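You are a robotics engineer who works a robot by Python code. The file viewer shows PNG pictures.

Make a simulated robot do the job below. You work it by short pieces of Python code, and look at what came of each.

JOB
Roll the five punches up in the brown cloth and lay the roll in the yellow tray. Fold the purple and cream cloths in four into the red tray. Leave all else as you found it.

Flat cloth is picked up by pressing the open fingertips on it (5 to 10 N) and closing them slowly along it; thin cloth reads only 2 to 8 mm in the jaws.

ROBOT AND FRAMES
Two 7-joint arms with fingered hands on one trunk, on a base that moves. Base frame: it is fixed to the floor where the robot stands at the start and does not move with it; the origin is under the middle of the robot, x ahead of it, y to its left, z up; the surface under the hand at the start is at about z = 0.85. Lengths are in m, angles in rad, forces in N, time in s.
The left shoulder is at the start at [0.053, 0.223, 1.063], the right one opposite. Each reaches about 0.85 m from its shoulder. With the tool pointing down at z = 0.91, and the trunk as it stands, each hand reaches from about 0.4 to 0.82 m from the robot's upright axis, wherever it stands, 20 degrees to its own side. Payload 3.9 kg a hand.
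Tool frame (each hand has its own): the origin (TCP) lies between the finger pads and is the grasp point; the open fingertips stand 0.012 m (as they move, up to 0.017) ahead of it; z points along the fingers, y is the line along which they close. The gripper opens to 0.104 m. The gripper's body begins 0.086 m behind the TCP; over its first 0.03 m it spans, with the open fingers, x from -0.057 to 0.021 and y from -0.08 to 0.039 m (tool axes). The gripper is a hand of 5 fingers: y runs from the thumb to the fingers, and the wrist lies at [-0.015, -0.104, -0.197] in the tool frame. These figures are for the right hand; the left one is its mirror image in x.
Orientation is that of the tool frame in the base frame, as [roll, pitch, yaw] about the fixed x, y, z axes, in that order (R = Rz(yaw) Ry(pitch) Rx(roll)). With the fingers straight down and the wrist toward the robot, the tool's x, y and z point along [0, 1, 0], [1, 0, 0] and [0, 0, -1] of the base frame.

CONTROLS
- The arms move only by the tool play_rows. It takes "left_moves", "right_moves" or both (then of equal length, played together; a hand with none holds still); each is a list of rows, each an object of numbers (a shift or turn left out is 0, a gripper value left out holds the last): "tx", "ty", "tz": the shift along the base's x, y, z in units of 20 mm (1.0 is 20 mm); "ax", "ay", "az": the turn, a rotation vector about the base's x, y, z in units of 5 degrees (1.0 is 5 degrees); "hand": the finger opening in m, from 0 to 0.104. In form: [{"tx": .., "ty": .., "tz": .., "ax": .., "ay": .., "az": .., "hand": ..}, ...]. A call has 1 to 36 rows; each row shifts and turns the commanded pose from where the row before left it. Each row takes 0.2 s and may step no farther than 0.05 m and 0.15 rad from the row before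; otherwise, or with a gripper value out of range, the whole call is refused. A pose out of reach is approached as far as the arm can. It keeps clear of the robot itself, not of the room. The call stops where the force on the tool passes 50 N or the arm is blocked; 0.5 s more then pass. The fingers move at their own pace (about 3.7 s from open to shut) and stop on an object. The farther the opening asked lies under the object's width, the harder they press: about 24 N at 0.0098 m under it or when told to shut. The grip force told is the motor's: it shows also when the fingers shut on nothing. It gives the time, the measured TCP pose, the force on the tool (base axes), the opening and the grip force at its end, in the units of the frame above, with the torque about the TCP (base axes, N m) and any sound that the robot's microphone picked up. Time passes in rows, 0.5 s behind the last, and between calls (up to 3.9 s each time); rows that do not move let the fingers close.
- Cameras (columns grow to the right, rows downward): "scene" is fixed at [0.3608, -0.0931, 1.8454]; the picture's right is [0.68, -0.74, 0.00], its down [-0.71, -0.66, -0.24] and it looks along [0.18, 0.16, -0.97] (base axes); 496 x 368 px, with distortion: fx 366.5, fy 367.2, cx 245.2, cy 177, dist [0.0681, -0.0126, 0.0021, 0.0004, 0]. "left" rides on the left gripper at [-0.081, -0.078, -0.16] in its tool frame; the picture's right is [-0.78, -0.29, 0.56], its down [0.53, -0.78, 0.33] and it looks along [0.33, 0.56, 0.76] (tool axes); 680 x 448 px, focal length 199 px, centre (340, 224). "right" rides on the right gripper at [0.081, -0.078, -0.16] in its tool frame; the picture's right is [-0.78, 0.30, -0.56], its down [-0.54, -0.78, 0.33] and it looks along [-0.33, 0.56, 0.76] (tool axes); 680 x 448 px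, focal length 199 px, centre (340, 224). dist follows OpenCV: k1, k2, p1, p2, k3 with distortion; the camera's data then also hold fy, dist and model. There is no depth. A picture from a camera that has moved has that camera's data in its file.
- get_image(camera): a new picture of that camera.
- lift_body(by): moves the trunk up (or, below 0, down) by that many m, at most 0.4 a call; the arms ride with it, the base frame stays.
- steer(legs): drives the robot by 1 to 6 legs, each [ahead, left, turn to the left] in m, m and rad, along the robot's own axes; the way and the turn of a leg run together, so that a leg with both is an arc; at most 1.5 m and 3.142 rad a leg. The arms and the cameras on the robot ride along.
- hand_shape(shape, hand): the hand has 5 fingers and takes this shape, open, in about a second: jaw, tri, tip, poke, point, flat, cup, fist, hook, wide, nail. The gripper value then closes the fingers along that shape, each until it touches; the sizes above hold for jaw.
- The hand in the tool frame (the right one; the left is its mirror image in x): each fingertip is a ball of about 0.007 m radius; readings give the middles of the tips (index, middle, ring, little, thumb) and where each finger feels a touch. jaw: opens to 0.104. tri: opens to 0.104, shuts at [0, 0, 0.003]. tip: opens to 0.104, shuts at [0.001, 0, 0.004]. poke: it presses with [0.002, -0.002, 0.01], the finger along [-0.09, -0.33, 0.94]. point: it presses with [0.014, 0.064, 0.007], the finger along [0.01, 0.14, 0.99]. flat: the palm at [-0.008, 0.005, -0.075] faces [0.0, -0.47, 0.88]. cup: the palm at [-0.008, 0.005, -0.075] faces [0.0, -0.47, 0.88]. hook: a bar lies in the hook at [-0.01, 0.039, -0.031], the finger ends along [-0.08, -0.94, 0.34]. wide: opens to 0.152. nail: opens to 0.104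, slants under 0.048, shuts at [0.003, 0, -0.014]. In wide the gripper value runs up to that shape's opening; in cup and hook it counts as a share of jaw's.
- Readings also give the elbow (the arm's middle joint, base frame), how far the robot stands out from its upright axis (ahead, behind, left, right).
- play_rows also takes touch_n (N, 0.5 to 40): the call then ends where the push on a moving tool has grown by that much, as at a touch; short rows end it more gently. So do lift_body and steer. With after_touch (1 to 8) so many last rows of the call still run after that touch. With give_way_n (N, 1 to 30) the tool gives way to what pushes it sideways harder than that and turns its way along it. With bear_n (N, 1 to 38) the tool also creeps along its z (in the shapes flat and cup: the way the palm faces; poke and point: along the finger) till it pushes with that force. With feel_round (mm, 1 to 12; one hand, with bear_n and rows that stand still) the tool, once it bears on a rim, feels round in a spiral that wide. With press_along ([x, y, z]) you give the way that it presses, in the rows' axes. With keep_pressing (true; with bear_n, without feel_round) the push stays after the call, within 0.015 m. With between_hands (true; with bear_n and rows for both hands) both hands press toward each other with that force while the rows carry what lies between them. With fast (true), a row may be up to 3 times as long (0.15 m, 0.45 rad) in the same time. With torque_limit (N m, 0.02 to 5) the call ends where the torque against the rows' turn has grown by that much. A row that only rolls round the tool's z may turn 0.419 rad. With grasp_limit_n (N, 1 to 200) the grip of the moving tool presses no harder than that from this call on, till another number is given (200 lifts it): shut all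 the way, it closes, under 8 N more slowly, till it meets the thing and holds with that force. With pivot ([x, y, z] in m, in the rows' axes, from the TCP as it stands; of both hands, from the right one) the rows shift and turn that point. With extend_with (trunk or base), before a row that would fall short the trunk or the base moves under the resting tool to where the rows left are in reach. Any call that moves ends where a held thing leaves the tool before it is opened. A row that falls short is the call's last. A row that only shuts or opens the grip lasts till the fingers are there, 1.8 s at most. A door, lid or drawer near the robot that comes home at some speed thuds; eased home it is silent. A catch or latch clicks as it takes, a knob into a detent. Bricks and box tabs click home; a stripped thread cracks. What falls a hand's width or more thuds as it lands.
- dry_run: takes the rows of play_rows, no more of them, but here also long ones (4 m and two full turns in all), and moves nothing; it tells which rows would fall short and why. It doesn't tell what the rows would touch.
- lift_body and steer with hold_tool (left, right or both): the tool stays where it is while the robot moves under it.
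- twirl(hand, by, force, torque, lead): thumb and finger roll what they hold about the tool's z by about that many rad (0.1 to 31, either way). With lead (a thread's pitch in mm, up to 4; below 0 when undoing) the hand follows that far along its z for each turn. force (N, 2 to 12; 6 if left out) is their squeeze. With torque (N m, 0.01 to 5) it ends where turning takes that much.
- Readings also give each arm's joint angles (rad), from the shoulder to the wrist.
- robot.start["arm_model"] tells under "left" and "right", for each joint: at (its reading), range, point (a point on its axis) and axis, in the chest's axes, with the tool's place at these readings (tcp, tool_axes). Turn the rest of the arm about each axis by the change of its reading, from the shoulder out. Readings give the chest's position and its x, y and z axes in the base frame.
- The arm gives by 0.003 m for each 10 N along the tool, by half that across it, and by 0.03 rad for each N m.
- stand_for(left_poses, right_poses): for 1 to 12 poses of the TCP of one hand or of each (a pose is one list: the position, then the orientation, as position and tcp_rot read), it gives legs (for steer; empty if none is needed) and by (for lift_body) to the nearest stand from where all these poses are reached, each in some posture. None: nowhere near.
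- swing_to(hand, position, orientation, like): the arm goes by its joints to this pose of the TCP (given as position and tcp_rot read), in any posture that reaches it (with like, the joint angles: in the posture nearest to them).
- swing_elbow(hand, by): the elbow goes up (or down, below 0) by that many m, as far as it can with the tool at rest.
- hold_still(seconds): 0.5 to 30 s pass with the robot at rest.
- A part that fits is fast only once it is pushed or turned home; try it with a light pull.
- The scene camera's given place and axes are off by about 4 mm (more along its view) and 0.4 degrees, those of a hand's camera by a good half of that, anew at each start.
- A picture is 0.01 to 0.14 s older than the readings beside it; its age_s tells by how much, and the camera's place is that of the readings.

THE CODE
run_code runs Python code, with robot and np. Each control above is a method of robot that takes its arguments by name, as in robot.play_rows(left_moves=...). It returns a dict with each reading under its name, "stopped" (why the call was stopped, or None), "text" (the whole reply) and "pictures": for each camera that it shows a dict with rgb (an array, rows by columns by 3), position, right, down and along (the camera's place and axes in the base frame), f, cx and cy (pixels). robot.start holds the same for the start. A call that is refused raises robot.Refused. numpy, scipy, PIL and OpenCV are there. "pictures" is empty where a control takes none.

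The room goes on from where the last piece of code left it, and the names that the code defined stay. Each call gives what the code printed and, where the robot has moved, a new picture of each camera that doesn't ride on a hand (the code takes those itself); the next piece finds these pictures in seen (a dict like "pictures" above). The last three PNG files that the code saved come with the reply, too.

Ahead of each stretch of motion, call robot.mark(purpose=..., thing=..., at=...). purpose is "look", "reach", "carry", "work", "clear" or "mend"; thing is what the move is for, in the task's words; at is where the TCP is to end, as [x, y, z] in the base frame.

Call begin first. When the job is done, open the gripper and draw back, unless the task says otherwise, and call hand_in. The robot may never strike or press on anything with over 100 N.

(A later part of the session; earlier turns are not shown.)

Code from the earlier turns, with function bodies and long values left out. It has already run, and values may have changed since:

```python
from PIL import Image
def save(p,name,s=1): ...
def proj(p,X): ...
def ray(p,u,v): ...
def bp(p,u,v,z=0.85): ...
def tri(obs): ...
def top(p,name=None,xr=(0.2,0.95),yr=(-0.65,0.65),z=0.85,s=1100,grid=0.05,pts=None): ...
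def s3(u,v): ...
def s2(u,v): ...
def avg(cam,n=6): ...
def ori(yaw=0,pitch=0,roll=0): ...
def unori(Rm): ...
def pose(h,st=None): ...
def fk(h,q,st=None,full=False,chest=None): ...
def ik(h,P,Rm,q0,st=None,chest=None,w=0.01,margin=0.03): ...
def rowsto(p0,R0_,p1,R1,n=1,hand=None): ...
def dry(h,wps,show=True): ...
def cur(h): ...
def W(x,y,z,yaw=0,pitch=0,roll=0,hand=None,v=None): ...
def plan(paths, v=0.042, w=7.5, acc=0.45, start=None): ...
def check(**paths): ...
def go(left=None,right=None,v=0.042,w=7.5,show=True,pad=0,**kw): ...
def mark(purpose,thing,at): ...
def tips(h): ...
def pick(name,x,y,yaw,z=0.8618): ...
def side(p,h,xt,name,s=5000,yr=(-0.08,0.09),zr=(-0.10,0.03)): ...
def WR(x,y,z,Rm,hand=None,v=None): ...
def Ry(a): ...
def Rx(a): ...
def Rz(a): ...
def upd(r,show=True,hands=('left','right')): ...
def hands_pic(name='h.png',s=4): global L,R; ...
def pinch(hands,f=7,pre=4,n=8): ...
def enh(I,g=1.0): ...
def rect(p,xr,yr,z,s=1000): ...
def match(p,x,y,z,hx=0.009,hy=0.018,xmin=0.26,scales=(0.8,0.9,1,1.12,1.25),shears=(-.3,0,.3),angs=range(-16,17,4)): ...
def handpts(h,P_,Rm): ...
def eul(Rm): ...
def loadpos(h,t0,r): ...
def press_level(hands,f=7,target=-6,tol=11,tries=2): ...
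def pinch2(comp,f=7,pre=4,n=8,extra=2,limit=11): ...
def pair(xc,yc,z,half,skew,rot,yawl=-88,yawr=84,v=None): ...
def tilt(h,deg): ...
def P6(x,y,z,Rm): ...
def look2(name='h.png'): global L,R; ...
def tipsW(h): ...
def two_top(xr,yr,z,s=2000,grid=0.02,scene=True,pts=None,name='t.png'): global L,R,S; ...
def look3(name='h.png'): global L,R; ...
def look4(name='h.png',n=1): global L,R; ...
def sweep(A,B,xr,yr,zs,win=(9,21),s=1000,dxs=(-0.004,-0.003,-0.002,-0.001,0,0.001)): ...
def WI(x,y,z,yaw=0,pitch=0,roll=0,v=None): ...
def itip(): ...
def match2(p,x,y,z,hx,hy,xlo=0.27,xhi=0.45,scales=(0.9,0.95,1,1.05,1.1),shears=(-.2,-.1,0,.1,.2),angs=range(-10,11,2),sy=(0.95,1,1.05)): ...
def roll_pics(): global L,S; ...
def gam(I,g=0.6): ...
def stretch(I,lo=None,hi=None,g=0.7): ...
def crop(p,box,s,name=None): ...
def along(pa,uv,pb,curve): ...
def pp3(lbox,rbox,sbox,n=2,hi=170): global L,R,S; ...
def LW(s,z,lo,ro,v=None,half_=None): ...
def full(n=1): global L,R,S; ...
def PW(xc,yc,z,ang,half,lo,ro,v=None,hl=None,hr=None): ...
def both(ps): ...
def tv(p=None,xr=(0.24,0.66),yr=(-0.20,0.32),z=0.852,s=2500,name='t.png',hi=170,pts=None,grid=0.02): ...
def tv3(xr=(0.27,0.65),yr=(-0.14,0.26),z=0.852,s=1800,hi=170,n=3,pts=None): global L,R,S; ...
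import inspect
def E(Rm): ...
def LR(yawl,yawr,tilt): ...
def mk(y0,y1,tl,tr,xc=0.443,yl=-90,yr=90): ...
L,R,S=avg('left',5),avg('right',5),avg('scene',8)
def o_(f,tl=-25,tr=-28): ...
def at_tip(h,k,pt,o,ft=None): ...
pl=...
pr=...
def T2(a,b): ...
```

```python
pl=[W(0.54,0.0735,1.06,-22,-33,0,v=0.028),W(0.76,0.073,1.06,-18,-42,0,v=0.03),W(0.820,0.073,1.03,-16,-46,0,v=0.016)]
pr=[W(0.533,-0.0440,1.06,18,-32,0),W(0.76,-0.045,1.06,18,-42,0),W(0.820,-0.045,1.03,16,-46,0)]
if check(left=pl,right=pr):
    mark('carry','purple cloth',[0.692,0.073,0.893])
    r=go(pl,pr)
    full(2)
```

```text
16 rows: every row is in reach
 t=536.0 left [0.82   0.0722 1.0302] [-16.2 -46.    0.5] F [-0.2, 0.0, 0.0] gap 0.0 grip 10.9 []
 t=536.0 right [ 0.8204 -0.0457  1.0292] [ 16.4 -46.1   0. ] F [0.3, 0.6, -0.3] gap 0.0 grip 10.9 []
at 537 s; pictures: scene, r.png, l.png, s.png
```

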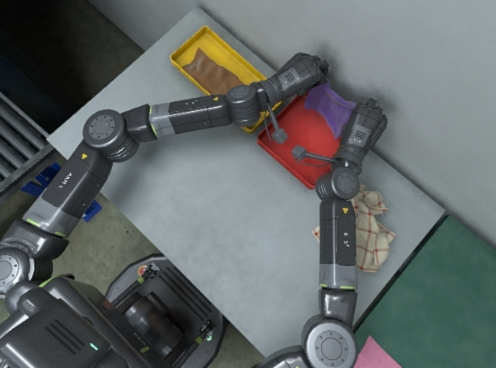

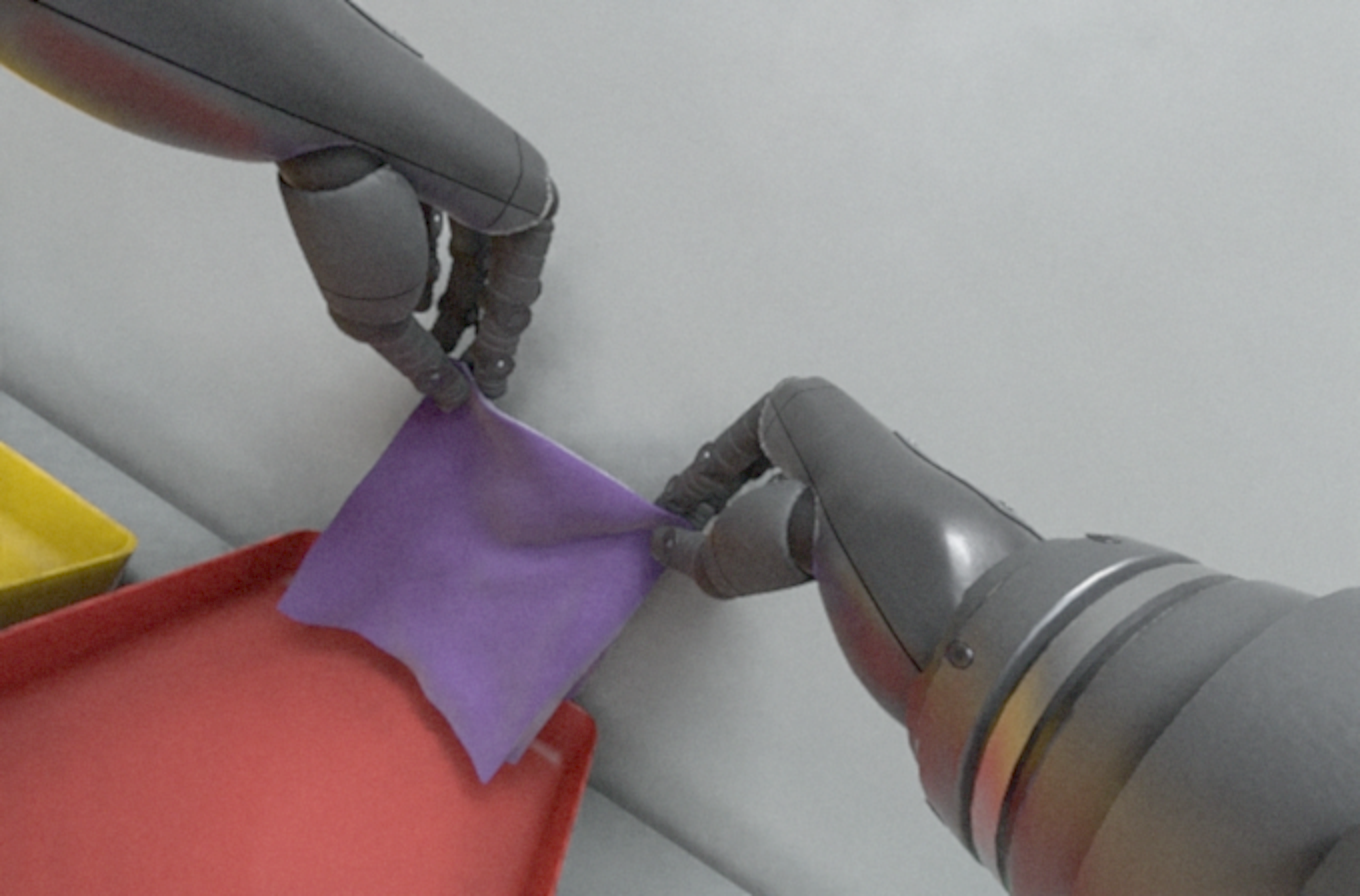

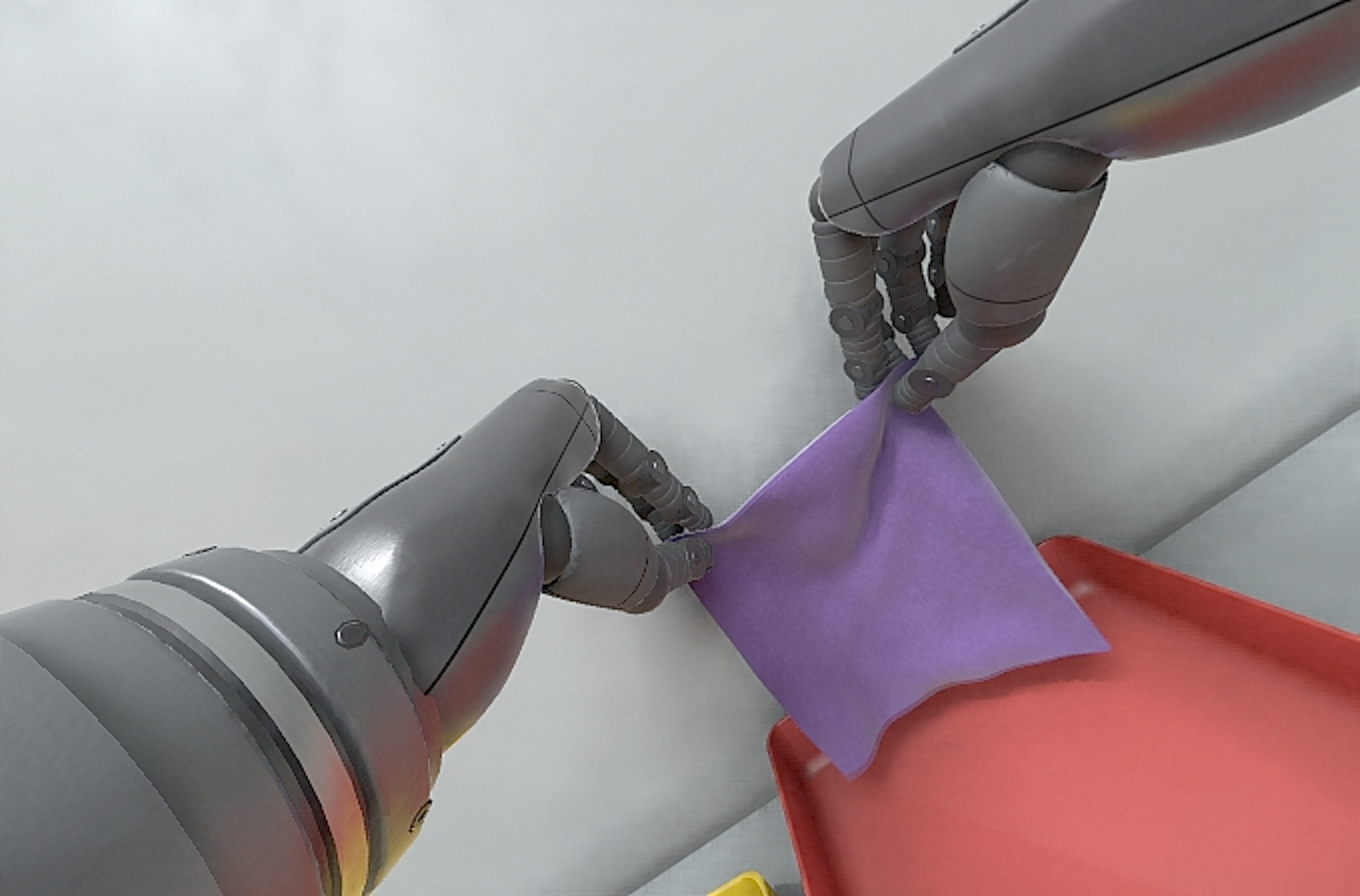

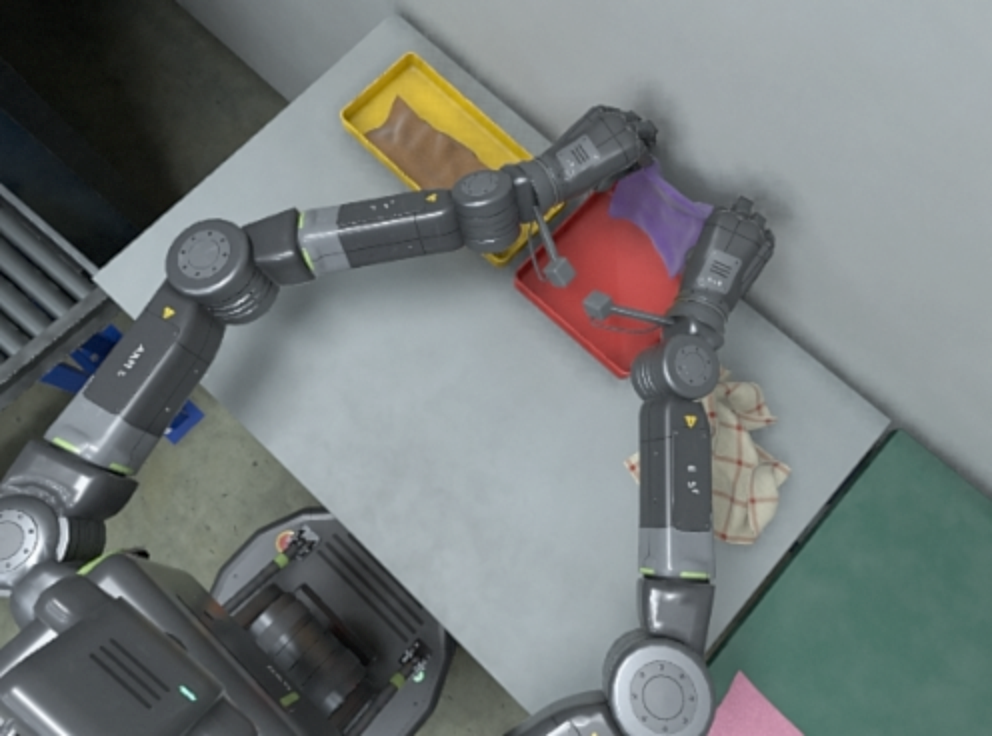

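```python
def T3(a,b,c): return tri([(L,a[0]/2,a[1]/2),(R,b[0]/2,b[1]/2),(S,c[0]/2,c[1]/2)])
print(T2((852,780),(278,607)),T2((1111,650),(485,783)))
print(T3((852,780),(278,607),(608,213)),T3((1111,650),(485,783),(672,278)))
print(T2((930,692),(400,660)))
```

```text
(array([0.81535999, 0.08617421, 0.87074761]), [array([-1.7, -3.6]), array([-3.6,  2.5])]) (array([ 0.80071496, -0.04921038,  0.87057699]), [array([-3.3, -3.2]), array([-2.4,  3.4])])
(array([0.80597849, 0.08416289, 0.88047357]), [array([-1.3, -2.4]), array([-7.3,  1.5]), array([1.3, 0.1])]) (array([ 0.78605089, -0.04329126,  0.88907242]), [array([-0.9, -4.1]), array([-5.6,  1.9]), array([0.5, 0.1])])
(array([0.83767377, 0.02565516, 0.86190508]), [array([-1.3, -1.8]), array([-1.6,  1.6])])
at 537 s; pictures: none, as the robot has not moved
```

```python
def PP(x,z,yaw,pit,v=None,h=None,yc=0.014,half=0.059): return W(x,yc+half,z,-yaw,pit,0,v=v,hand=h),W(x,yc-half,z,yaw,pit,0,hand=h)
pl,pr=both([PP(0.824,1.004,16,-46,0.012),PP(0.785,0.978,17,-42,0.022),PP(0.745,0.946,18,-36,0.02)])
if check(left=pl,right=pr):
    r=go(pl,pr)
    full(2)
```

```text
8 rows: every row is in reach
 t=539.4 left [0.7448 0.0732 0.946 ] [-17.6 -36.1  -0.2] F [-0.3, 0.1, -0.1] gap 0.0 grip 11.2 []
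 t=539.4 right [ 0.7445 -0.0438  0.9466] [ 17.6 -36.1   0.1] F [-0.1, 0.0, 0.2] gap 0.0 grip 10.9 []
at 539 s; pictures: scene, r.png, l.png, s.png
```

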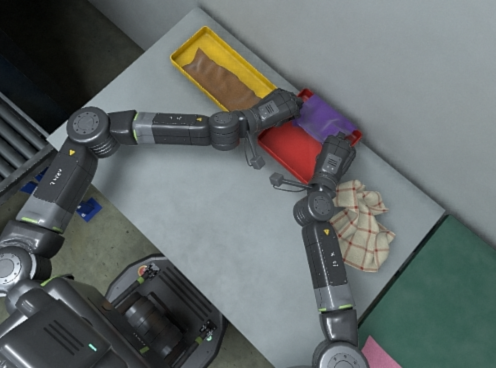

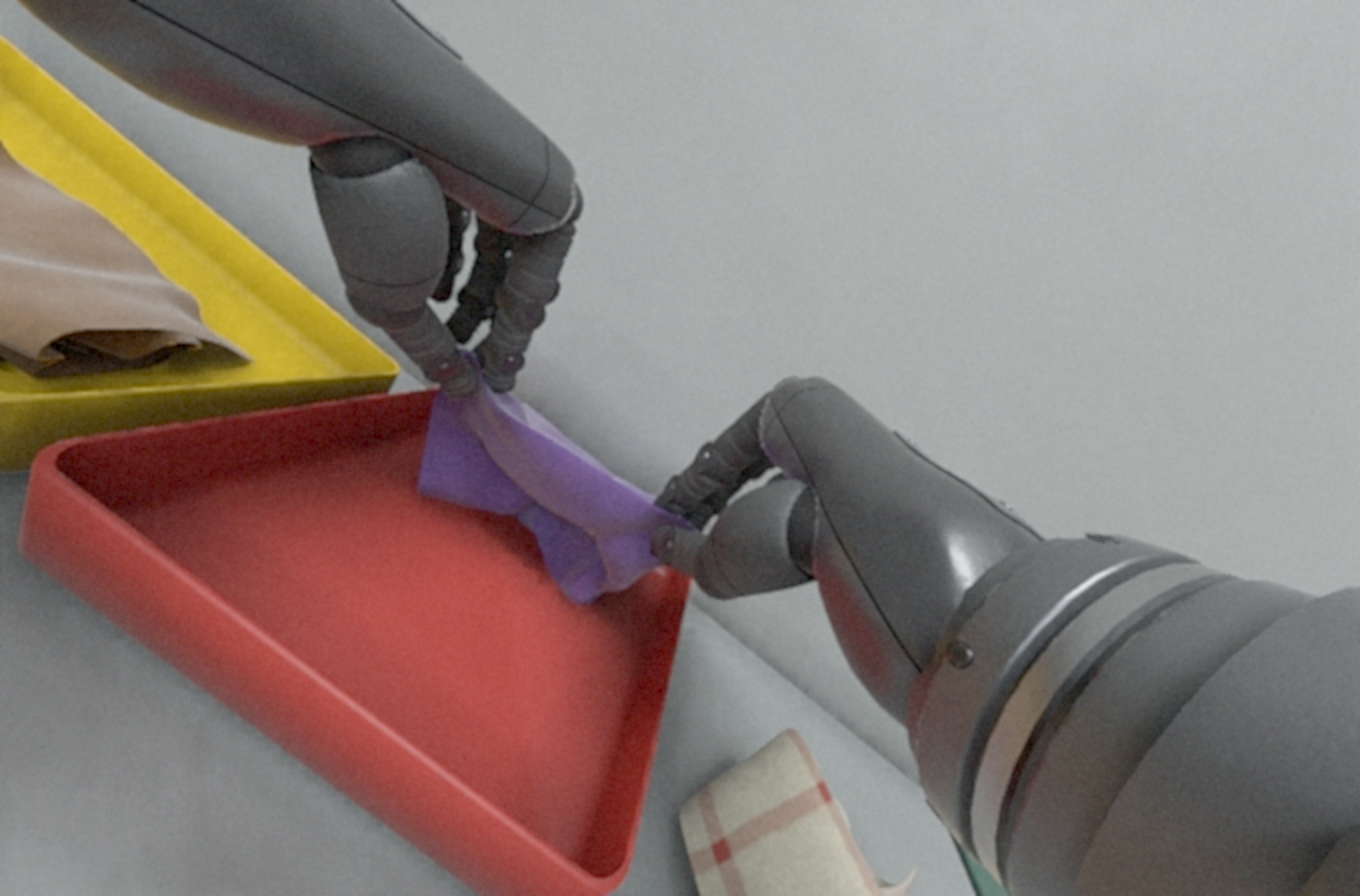

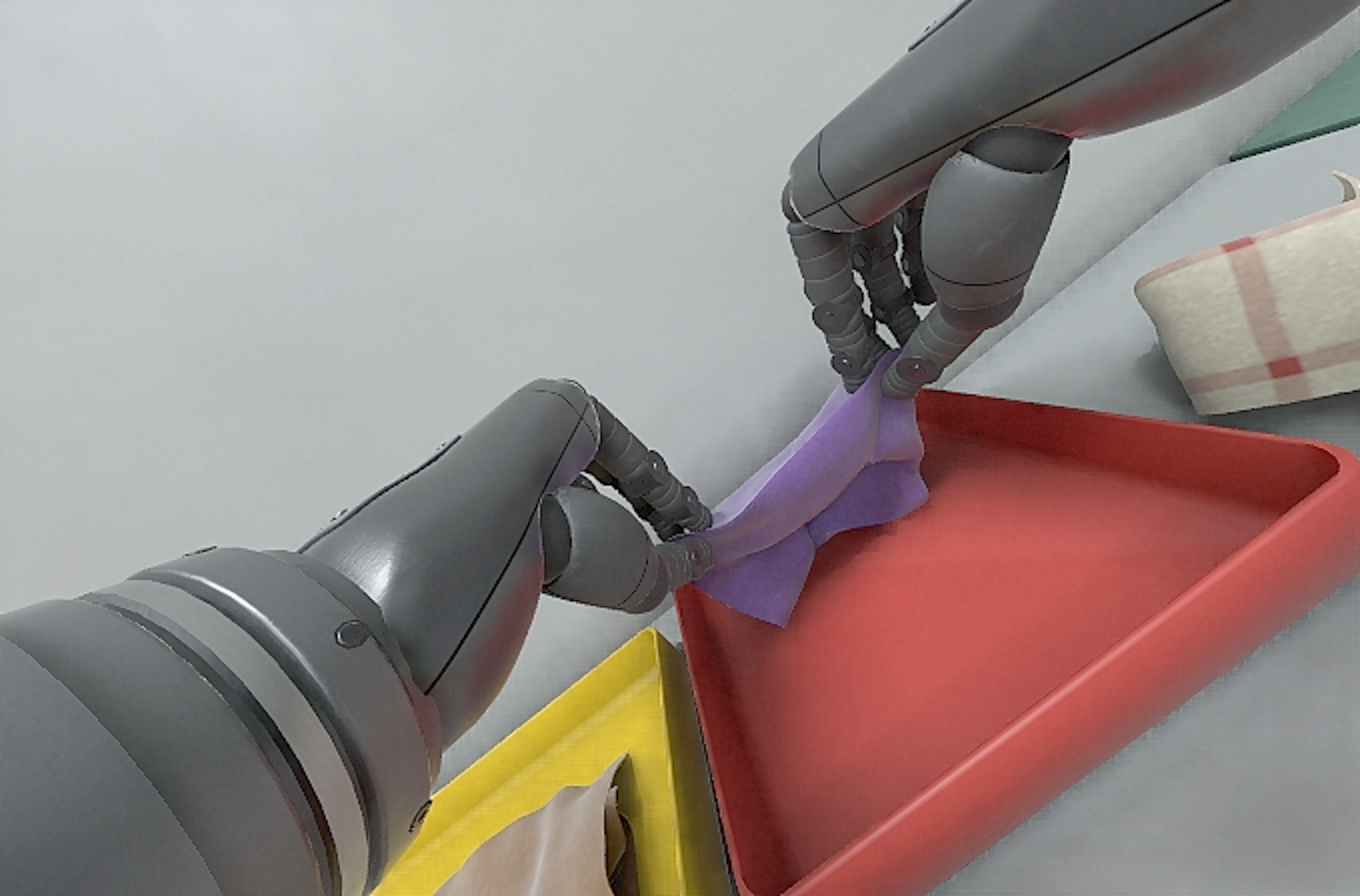

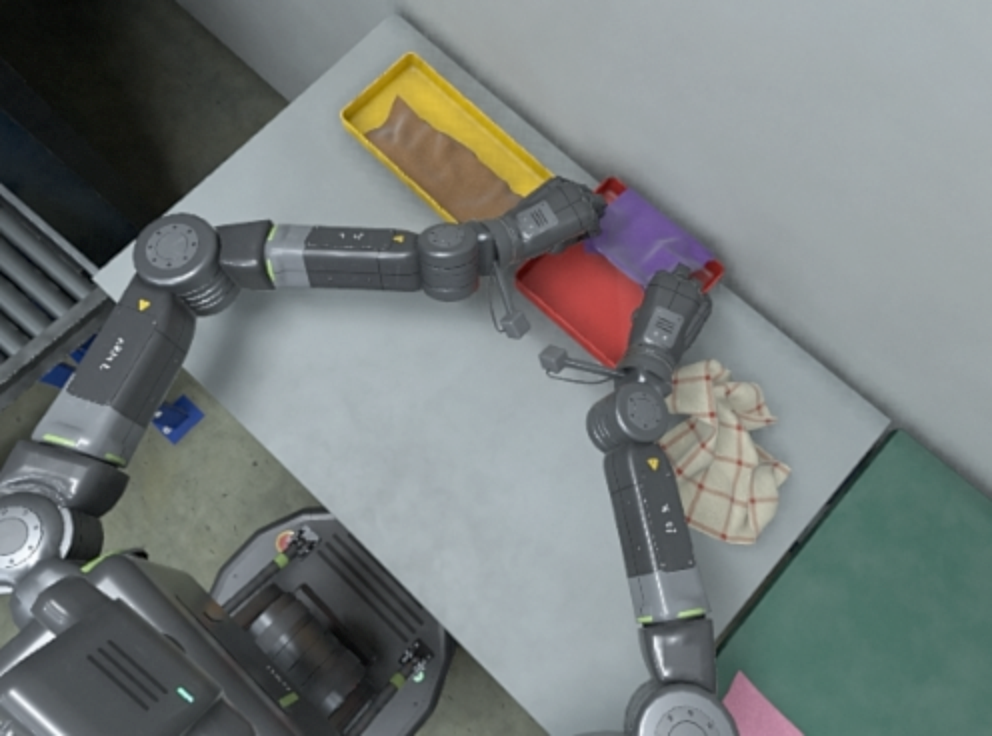

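```python
L,R,S=avg('left',4),avg('right',4),avg('scene',8)
stretch(Image.fromarray(L['rgb']).crop((320,160,490,330)).resize((1020,1020),Image.BICUBIC),20,190).save('a.png')
stretch(Image.fromarray(R['rgb']).crop((190,160,370,320)).resize((1080,960),Image.BICUBIC),20,190).save('b.png')
stretch(Image.fromarray(S['rgb']).crop((270,75,380,165)).resize((1100,900),Image.BICUBIC),10,190).save('c.png')
print(bp(L,783/2,627/2,0.855),bp(L,928/2,500/2,0.855),bp(R,418/2,490/2,0.855),bp(R,583/2,603/2,0.855))
```

```text
[0.75131298 0.07394246 0.855     ] [ 0.75797337 -0.03491588  0.855     ] [0.75799356 0.07251691 0.855     ] [ 0.76941263 -0.04175705  0.855     ]
at 539 s; pictures: a.png, b.png, c.png
```

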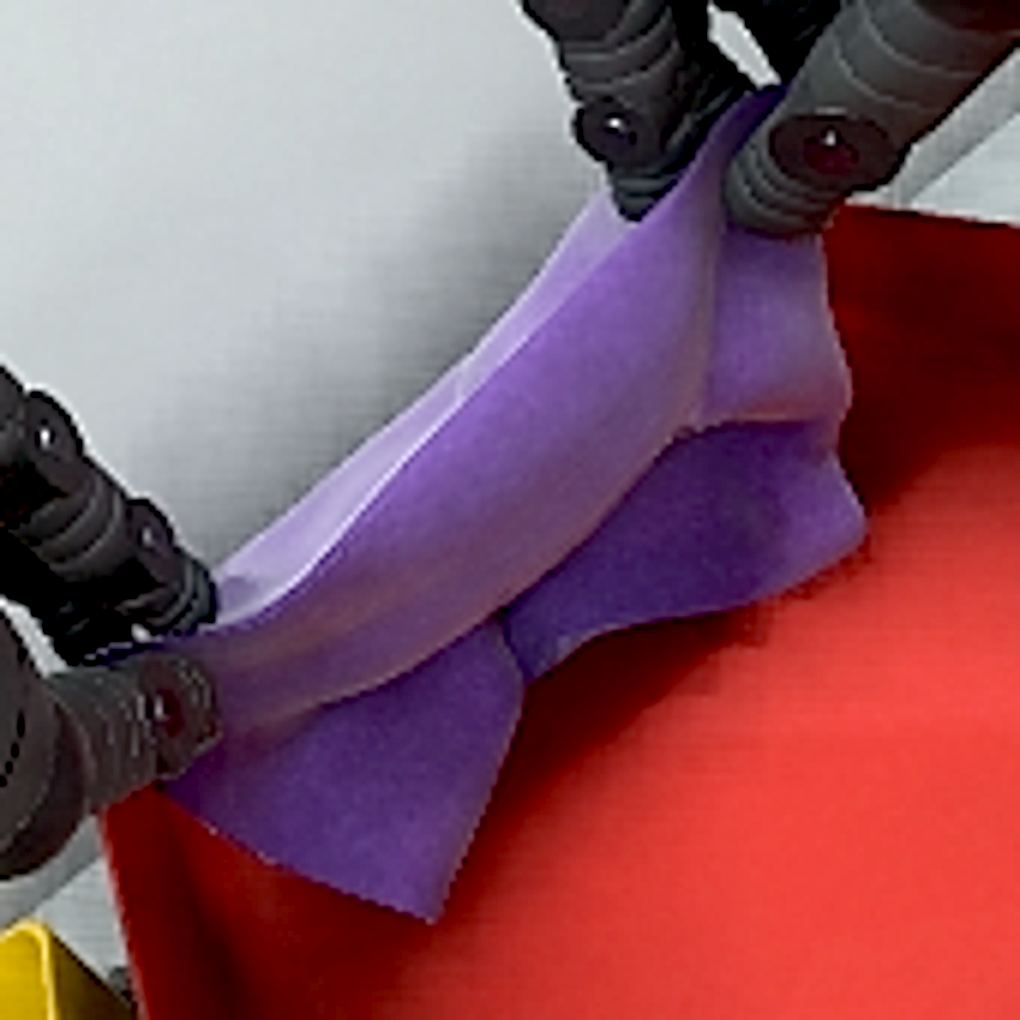

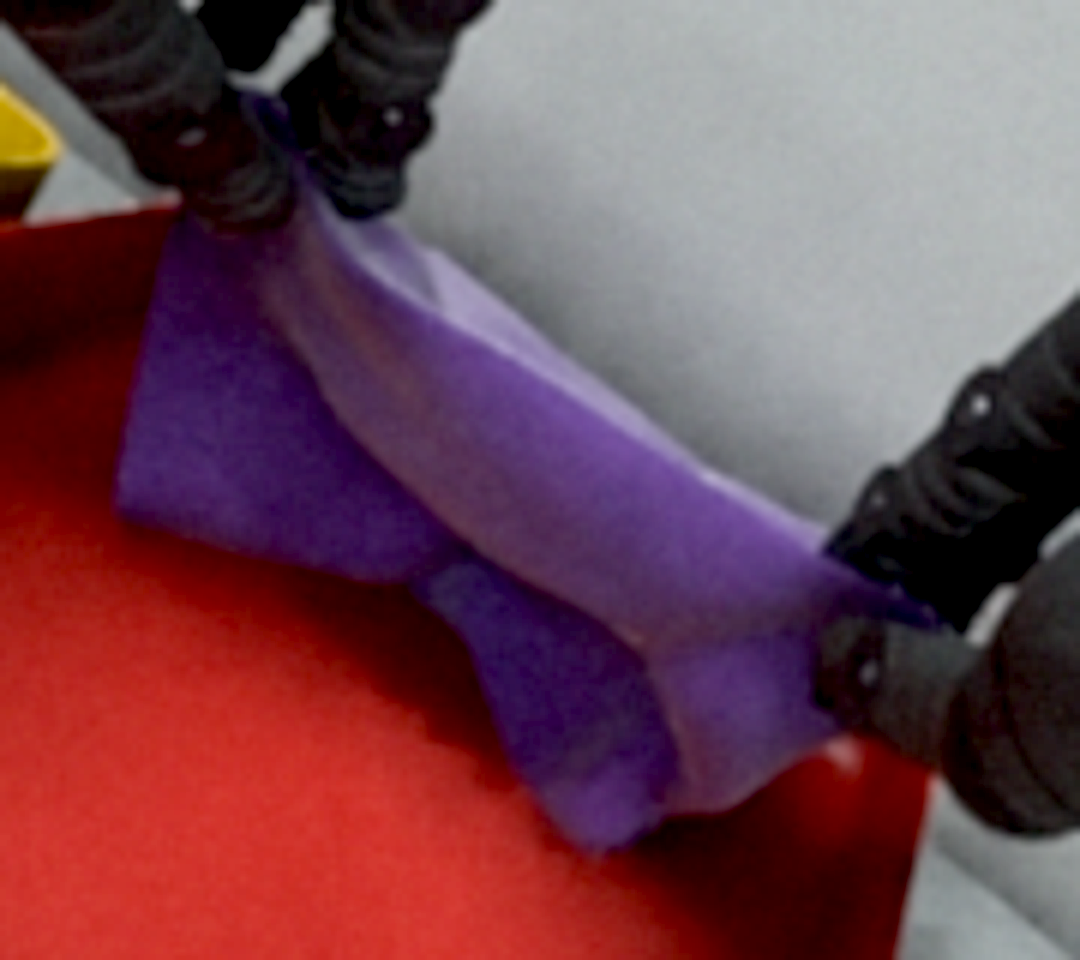

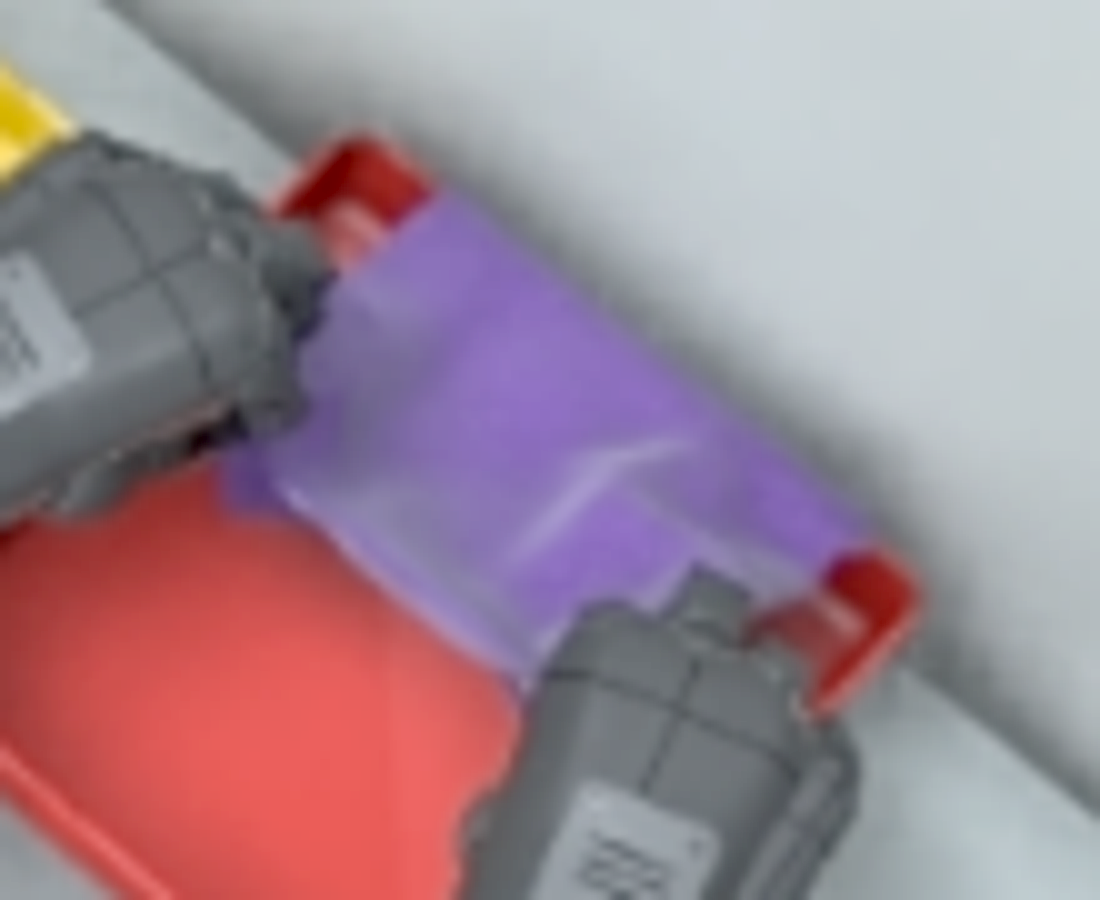

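```python
pl,pr=both([PP(0.708,0.915,19,-30,0.016),PP(0.688,0.895,20,-26,0.012)])
if check(left=pl,right=pr):
    r=go(pl,pr)
    L,R,S=avg('left',3),avg('right',3),avg('scene',6)
    stretch(Image.fromarray(L['rgb']).crop((280,120,560,380)).resize((1120,1040),Image.BICUBIC),20,190).save('a.png')
    stretch(Image.fromarray(R['rgb']).crop((120,120,400,380)).resize((1120,1040),Image.BICUBIC),20,190).save('b.png')
    tv(S,(0.60,0.90),(-0.14,0.18),z=0.86,s=3000,hi=200)
```

```text
6 rows: every row is in reach
 t=541.1 left [0.6875 0.0726 0.8951] [-20.1 -25.8  -0.2] F [-0.2, -0.6, -0.2] gap 0.0 grip 11.3 []
 t=541.1 right [ 0.6879 -0.0451  0.8954] [ 20.2 -26.    0.1] F [0.4, 1.0, 0.1] gap 0.0 grip 10.6 []
at 541 s; pictures: scene, a.png, b.png, t.png
```

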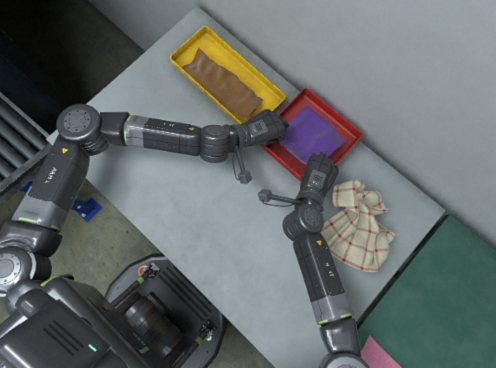

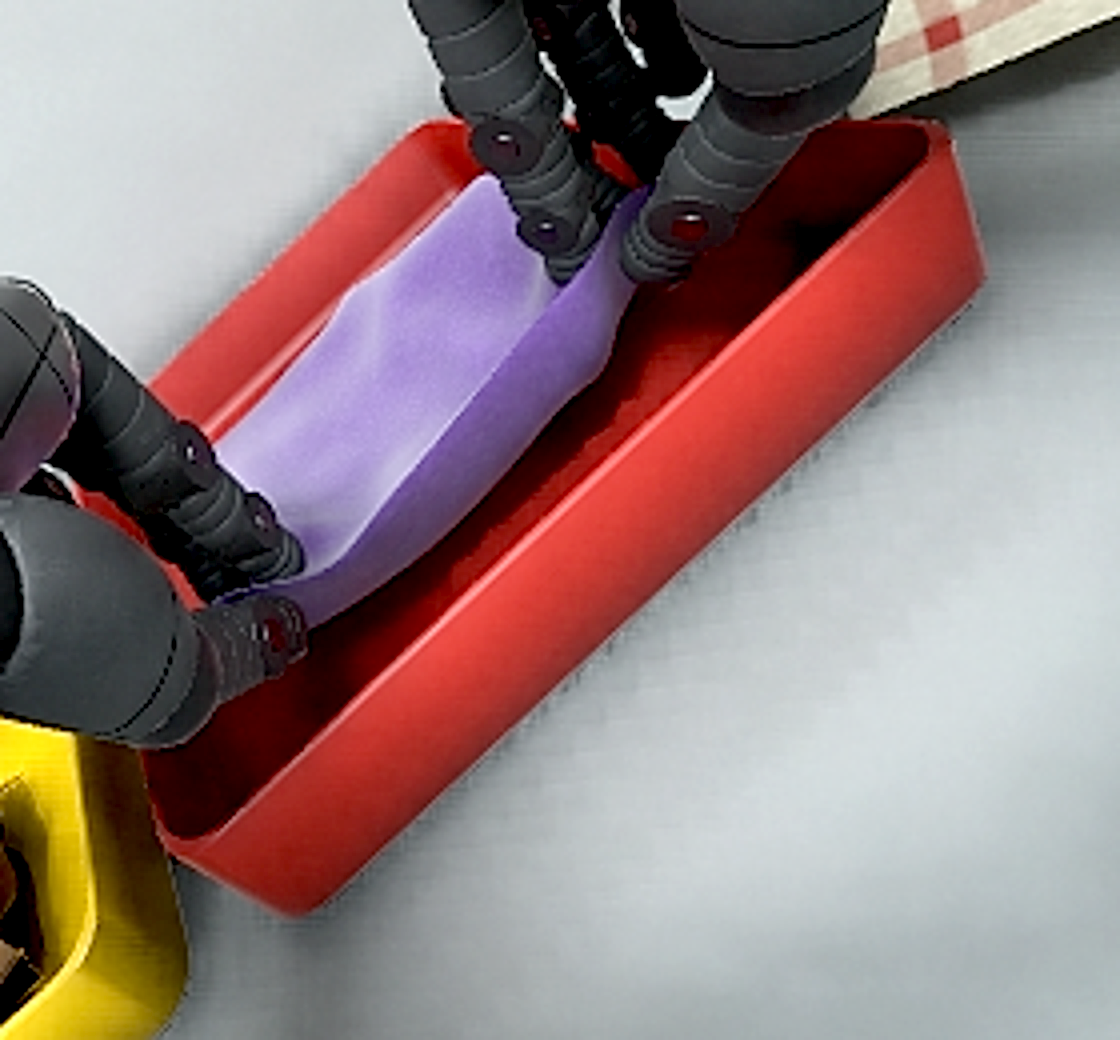

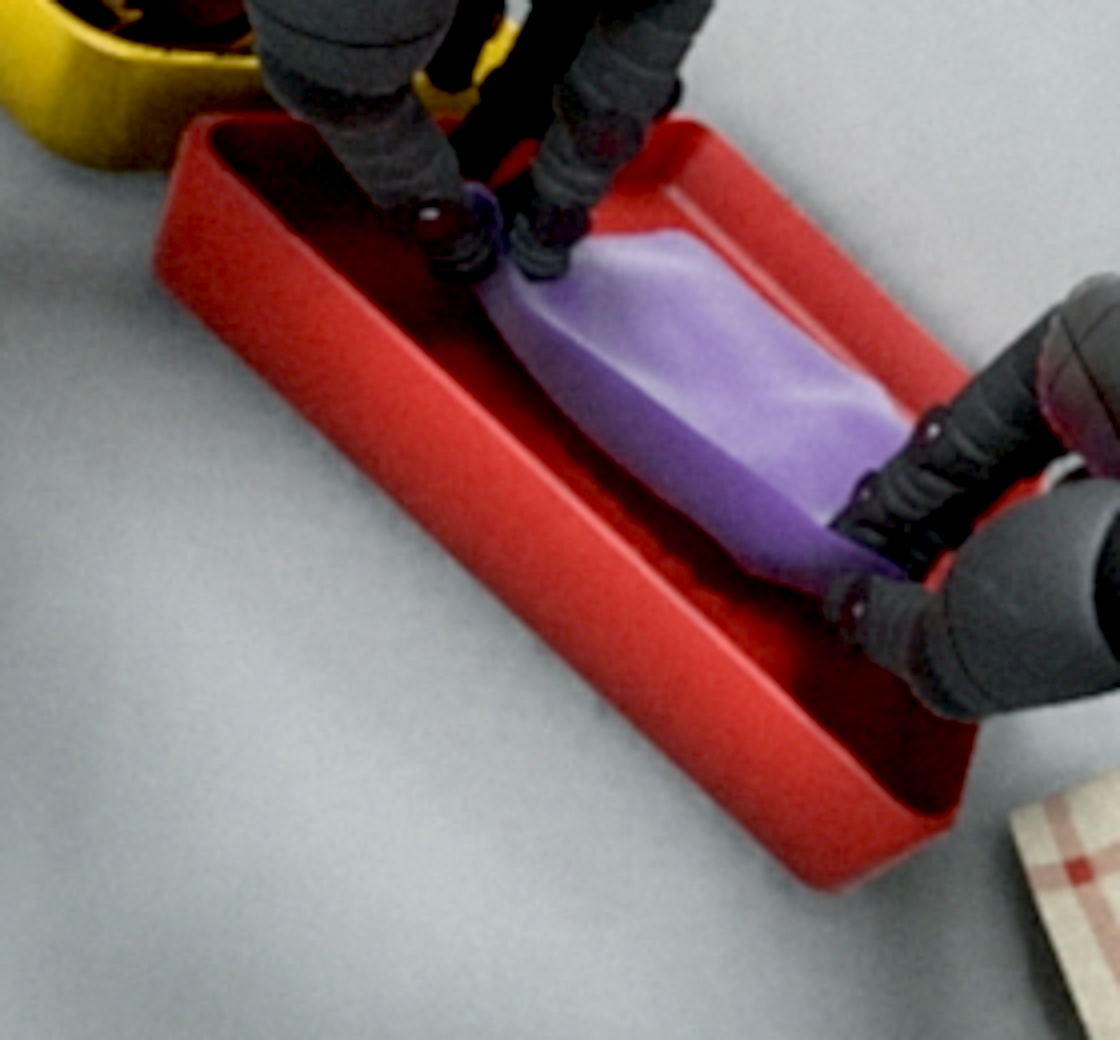

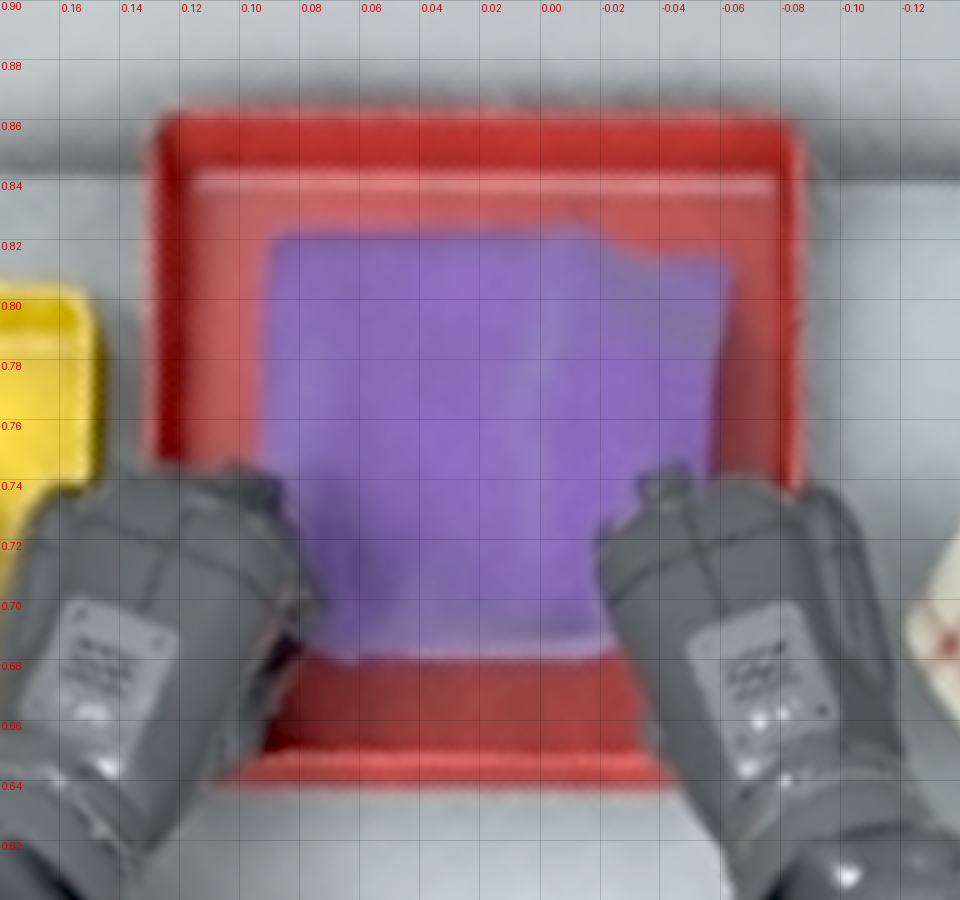

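```python
def sp(x,y,z=0.86): return tuple(proj(S,np.array([x,y,z]))[:2])
for nm,obs in dict(fl=[(R,290,178),(S,*sp(0.822,0.089))],bump=[(L,366.3,192.5),(R,338.8,215),(S,*sp(0.825,-0.012))],fr=[(L,402.5,164.3),(S,*sp(0.813,-0.063))]).items():
    print(nm,tri(obs))
# reference: tray's far floor corner and rim corner
print('ref floor L', bp(R,120+667/4,120+187/4,0.854), 'rim',bp(R,120+690/4,120+118/4,0.885), bp(L,280+435/4,120+120/4,0.885))
stretch(Image.fromarray(L['rgb']).crop((330,150,450,290)).resize((1080,1260),Image.BICUBIC),10,200).save('a.png')
stretch(Image.fromarray(R['rgb']).crop((230,160,360,285)).resize((1170,1125),Image.BICUBIC),10,200).save('b.png')
```

```text
fl (array([0.82448927, 0.08728373, 0.85617951]), [array([-1.3, -1. ]), array([0.8, 0.4])])
bump (array([ 0.82075482, -0.0136075 ,  0.86952343]), [array([-0. , -1.1]), array([-1.5, -0.2]), array([0.3, 0.1])])
fr (array([ 0.80207846, -0.07004067,  0.87294991]), [array([-5.3,  1.8]), array([0.7, 2.8])])
ref floor L [0.85274521 0.11080788 0.854     ] rim [0.85251272 0.11893126 0.885     ] [ 0.8441326  -0.09072891  0.885     ]
at 541 s; pictures: a.png, b.png
```

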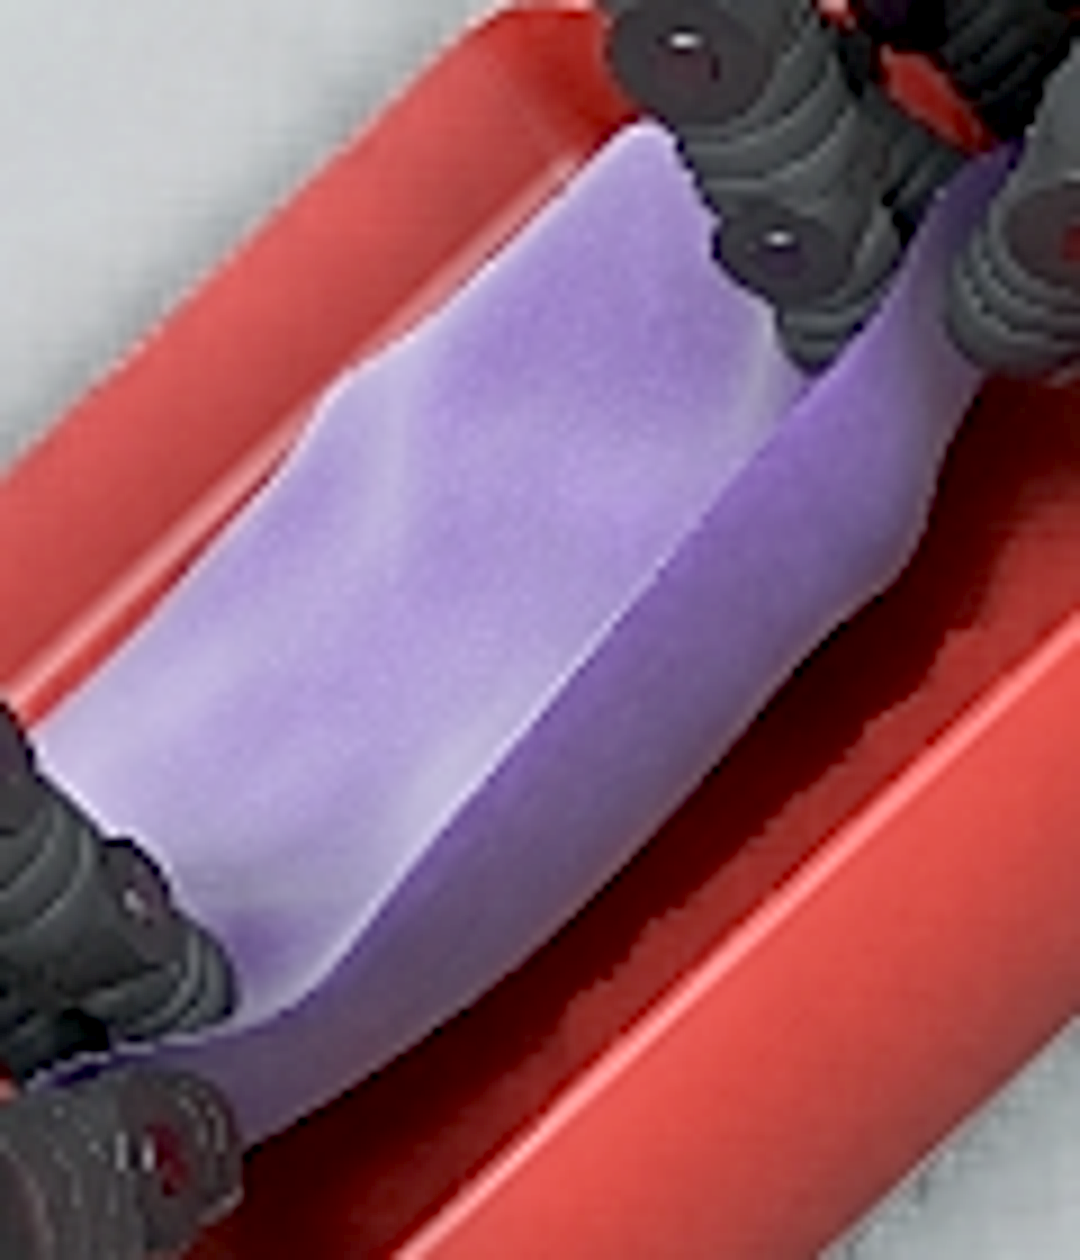

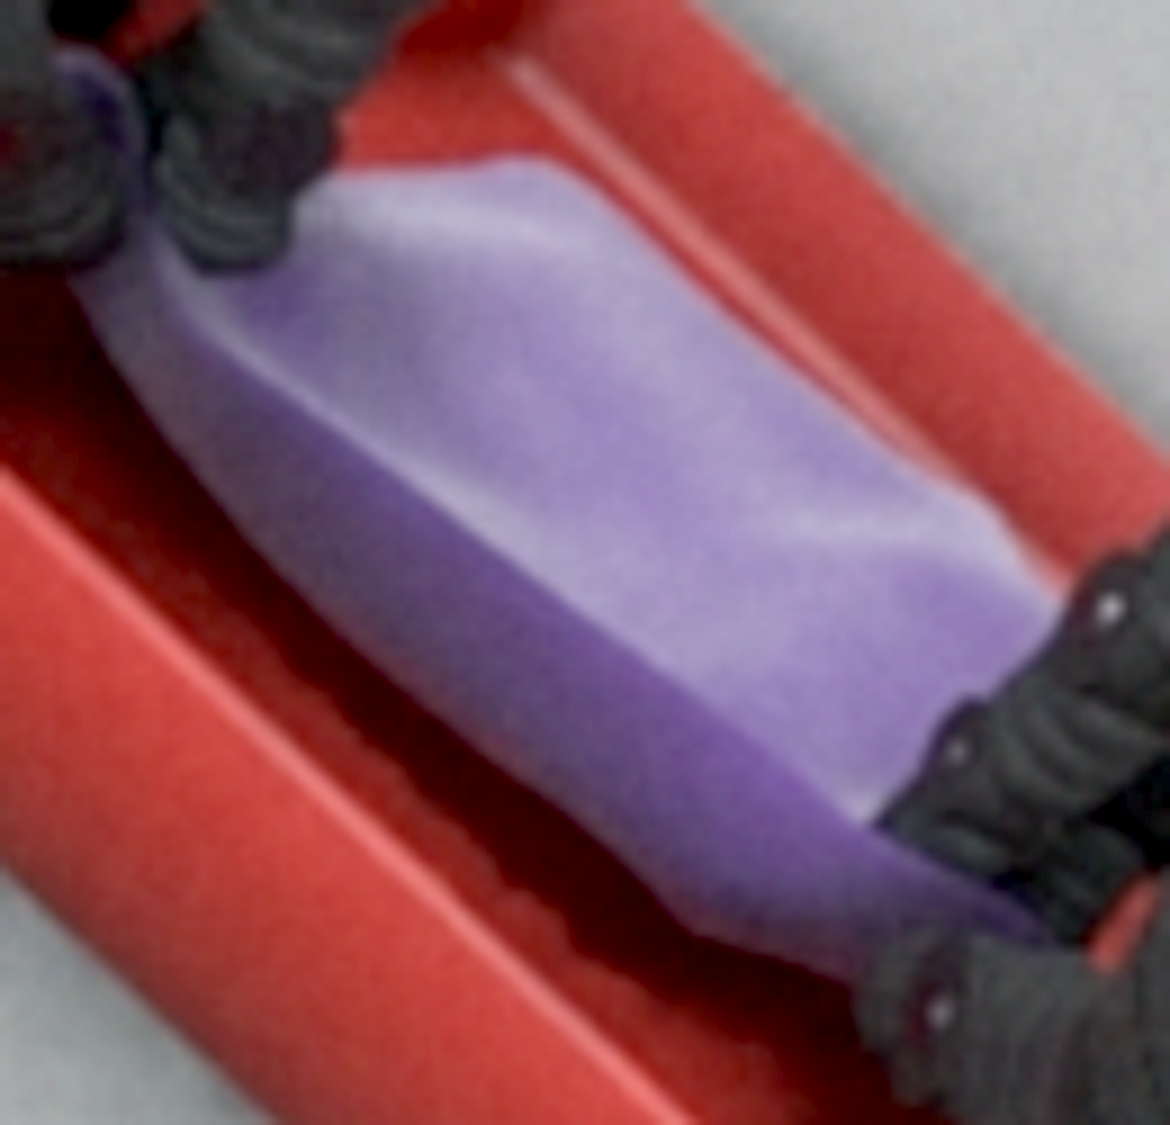

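```python
def on_y(p,u,v,y):
    o=np.array(p['position']); a=bp(p,u,v,0.85)-o; return o+a*(y-o[1])/a[1]
for cu,cv in [(335,175),(400,172),(470,162),(530,155),(560,165)]:
    print(on_y(R,230+cu/9,160+cv/9,0.088).round(4))
print('far edge from R at x=0.824')
def on_x(p,u,v,x):
    o=np.array(p['position']); a=bp(p,u,v,0.85)-o; return o+a*(x-o[0])/a[0]
for cu,cv in [(560,165),(650,240),(750,335),(850,420),(985,505),(1055,595)]:
    print(on_x(R,230+cu/9,160+cv/9,0.822).round(4))
print('from L')
for cu,cv in [(35,730),(170,600),(280,470),(340,375),(450,290),(640,125)]:
    print(on_x(L,330+cu/9,150+cv/9,0.815).round(4))
```

```text
[0.7644 0.088  0.861 ]
[0.7835 0.088  0.8582]
[0.8056 0.088  0.8566]
[0.8276 0.088  0.8546]
[0.8441 0.088  0.8492]
far edge from R at x=0.824
[0.822  0.0805 0.8601]
[0.822  0.0593 0.8618]
[0.822  0.0345 0.8619]
[0.822  0.0107 0.8636]
[ 0.822  -0.0176  0.87  ]
[ 0.822  -0.038   0.8667]
from L
[0.815  0.0683 0.8611]
[0.815  0.0348 0.8612]
[0.815  0.0048 0.8647]
[ 0.815 -0.014  0.87 ]
[ 0.815  -0.0385  0.8671]
[ 0.815  -0.0827  0.8647]
at 541 s; pictures: none, as the robot has not moved
```

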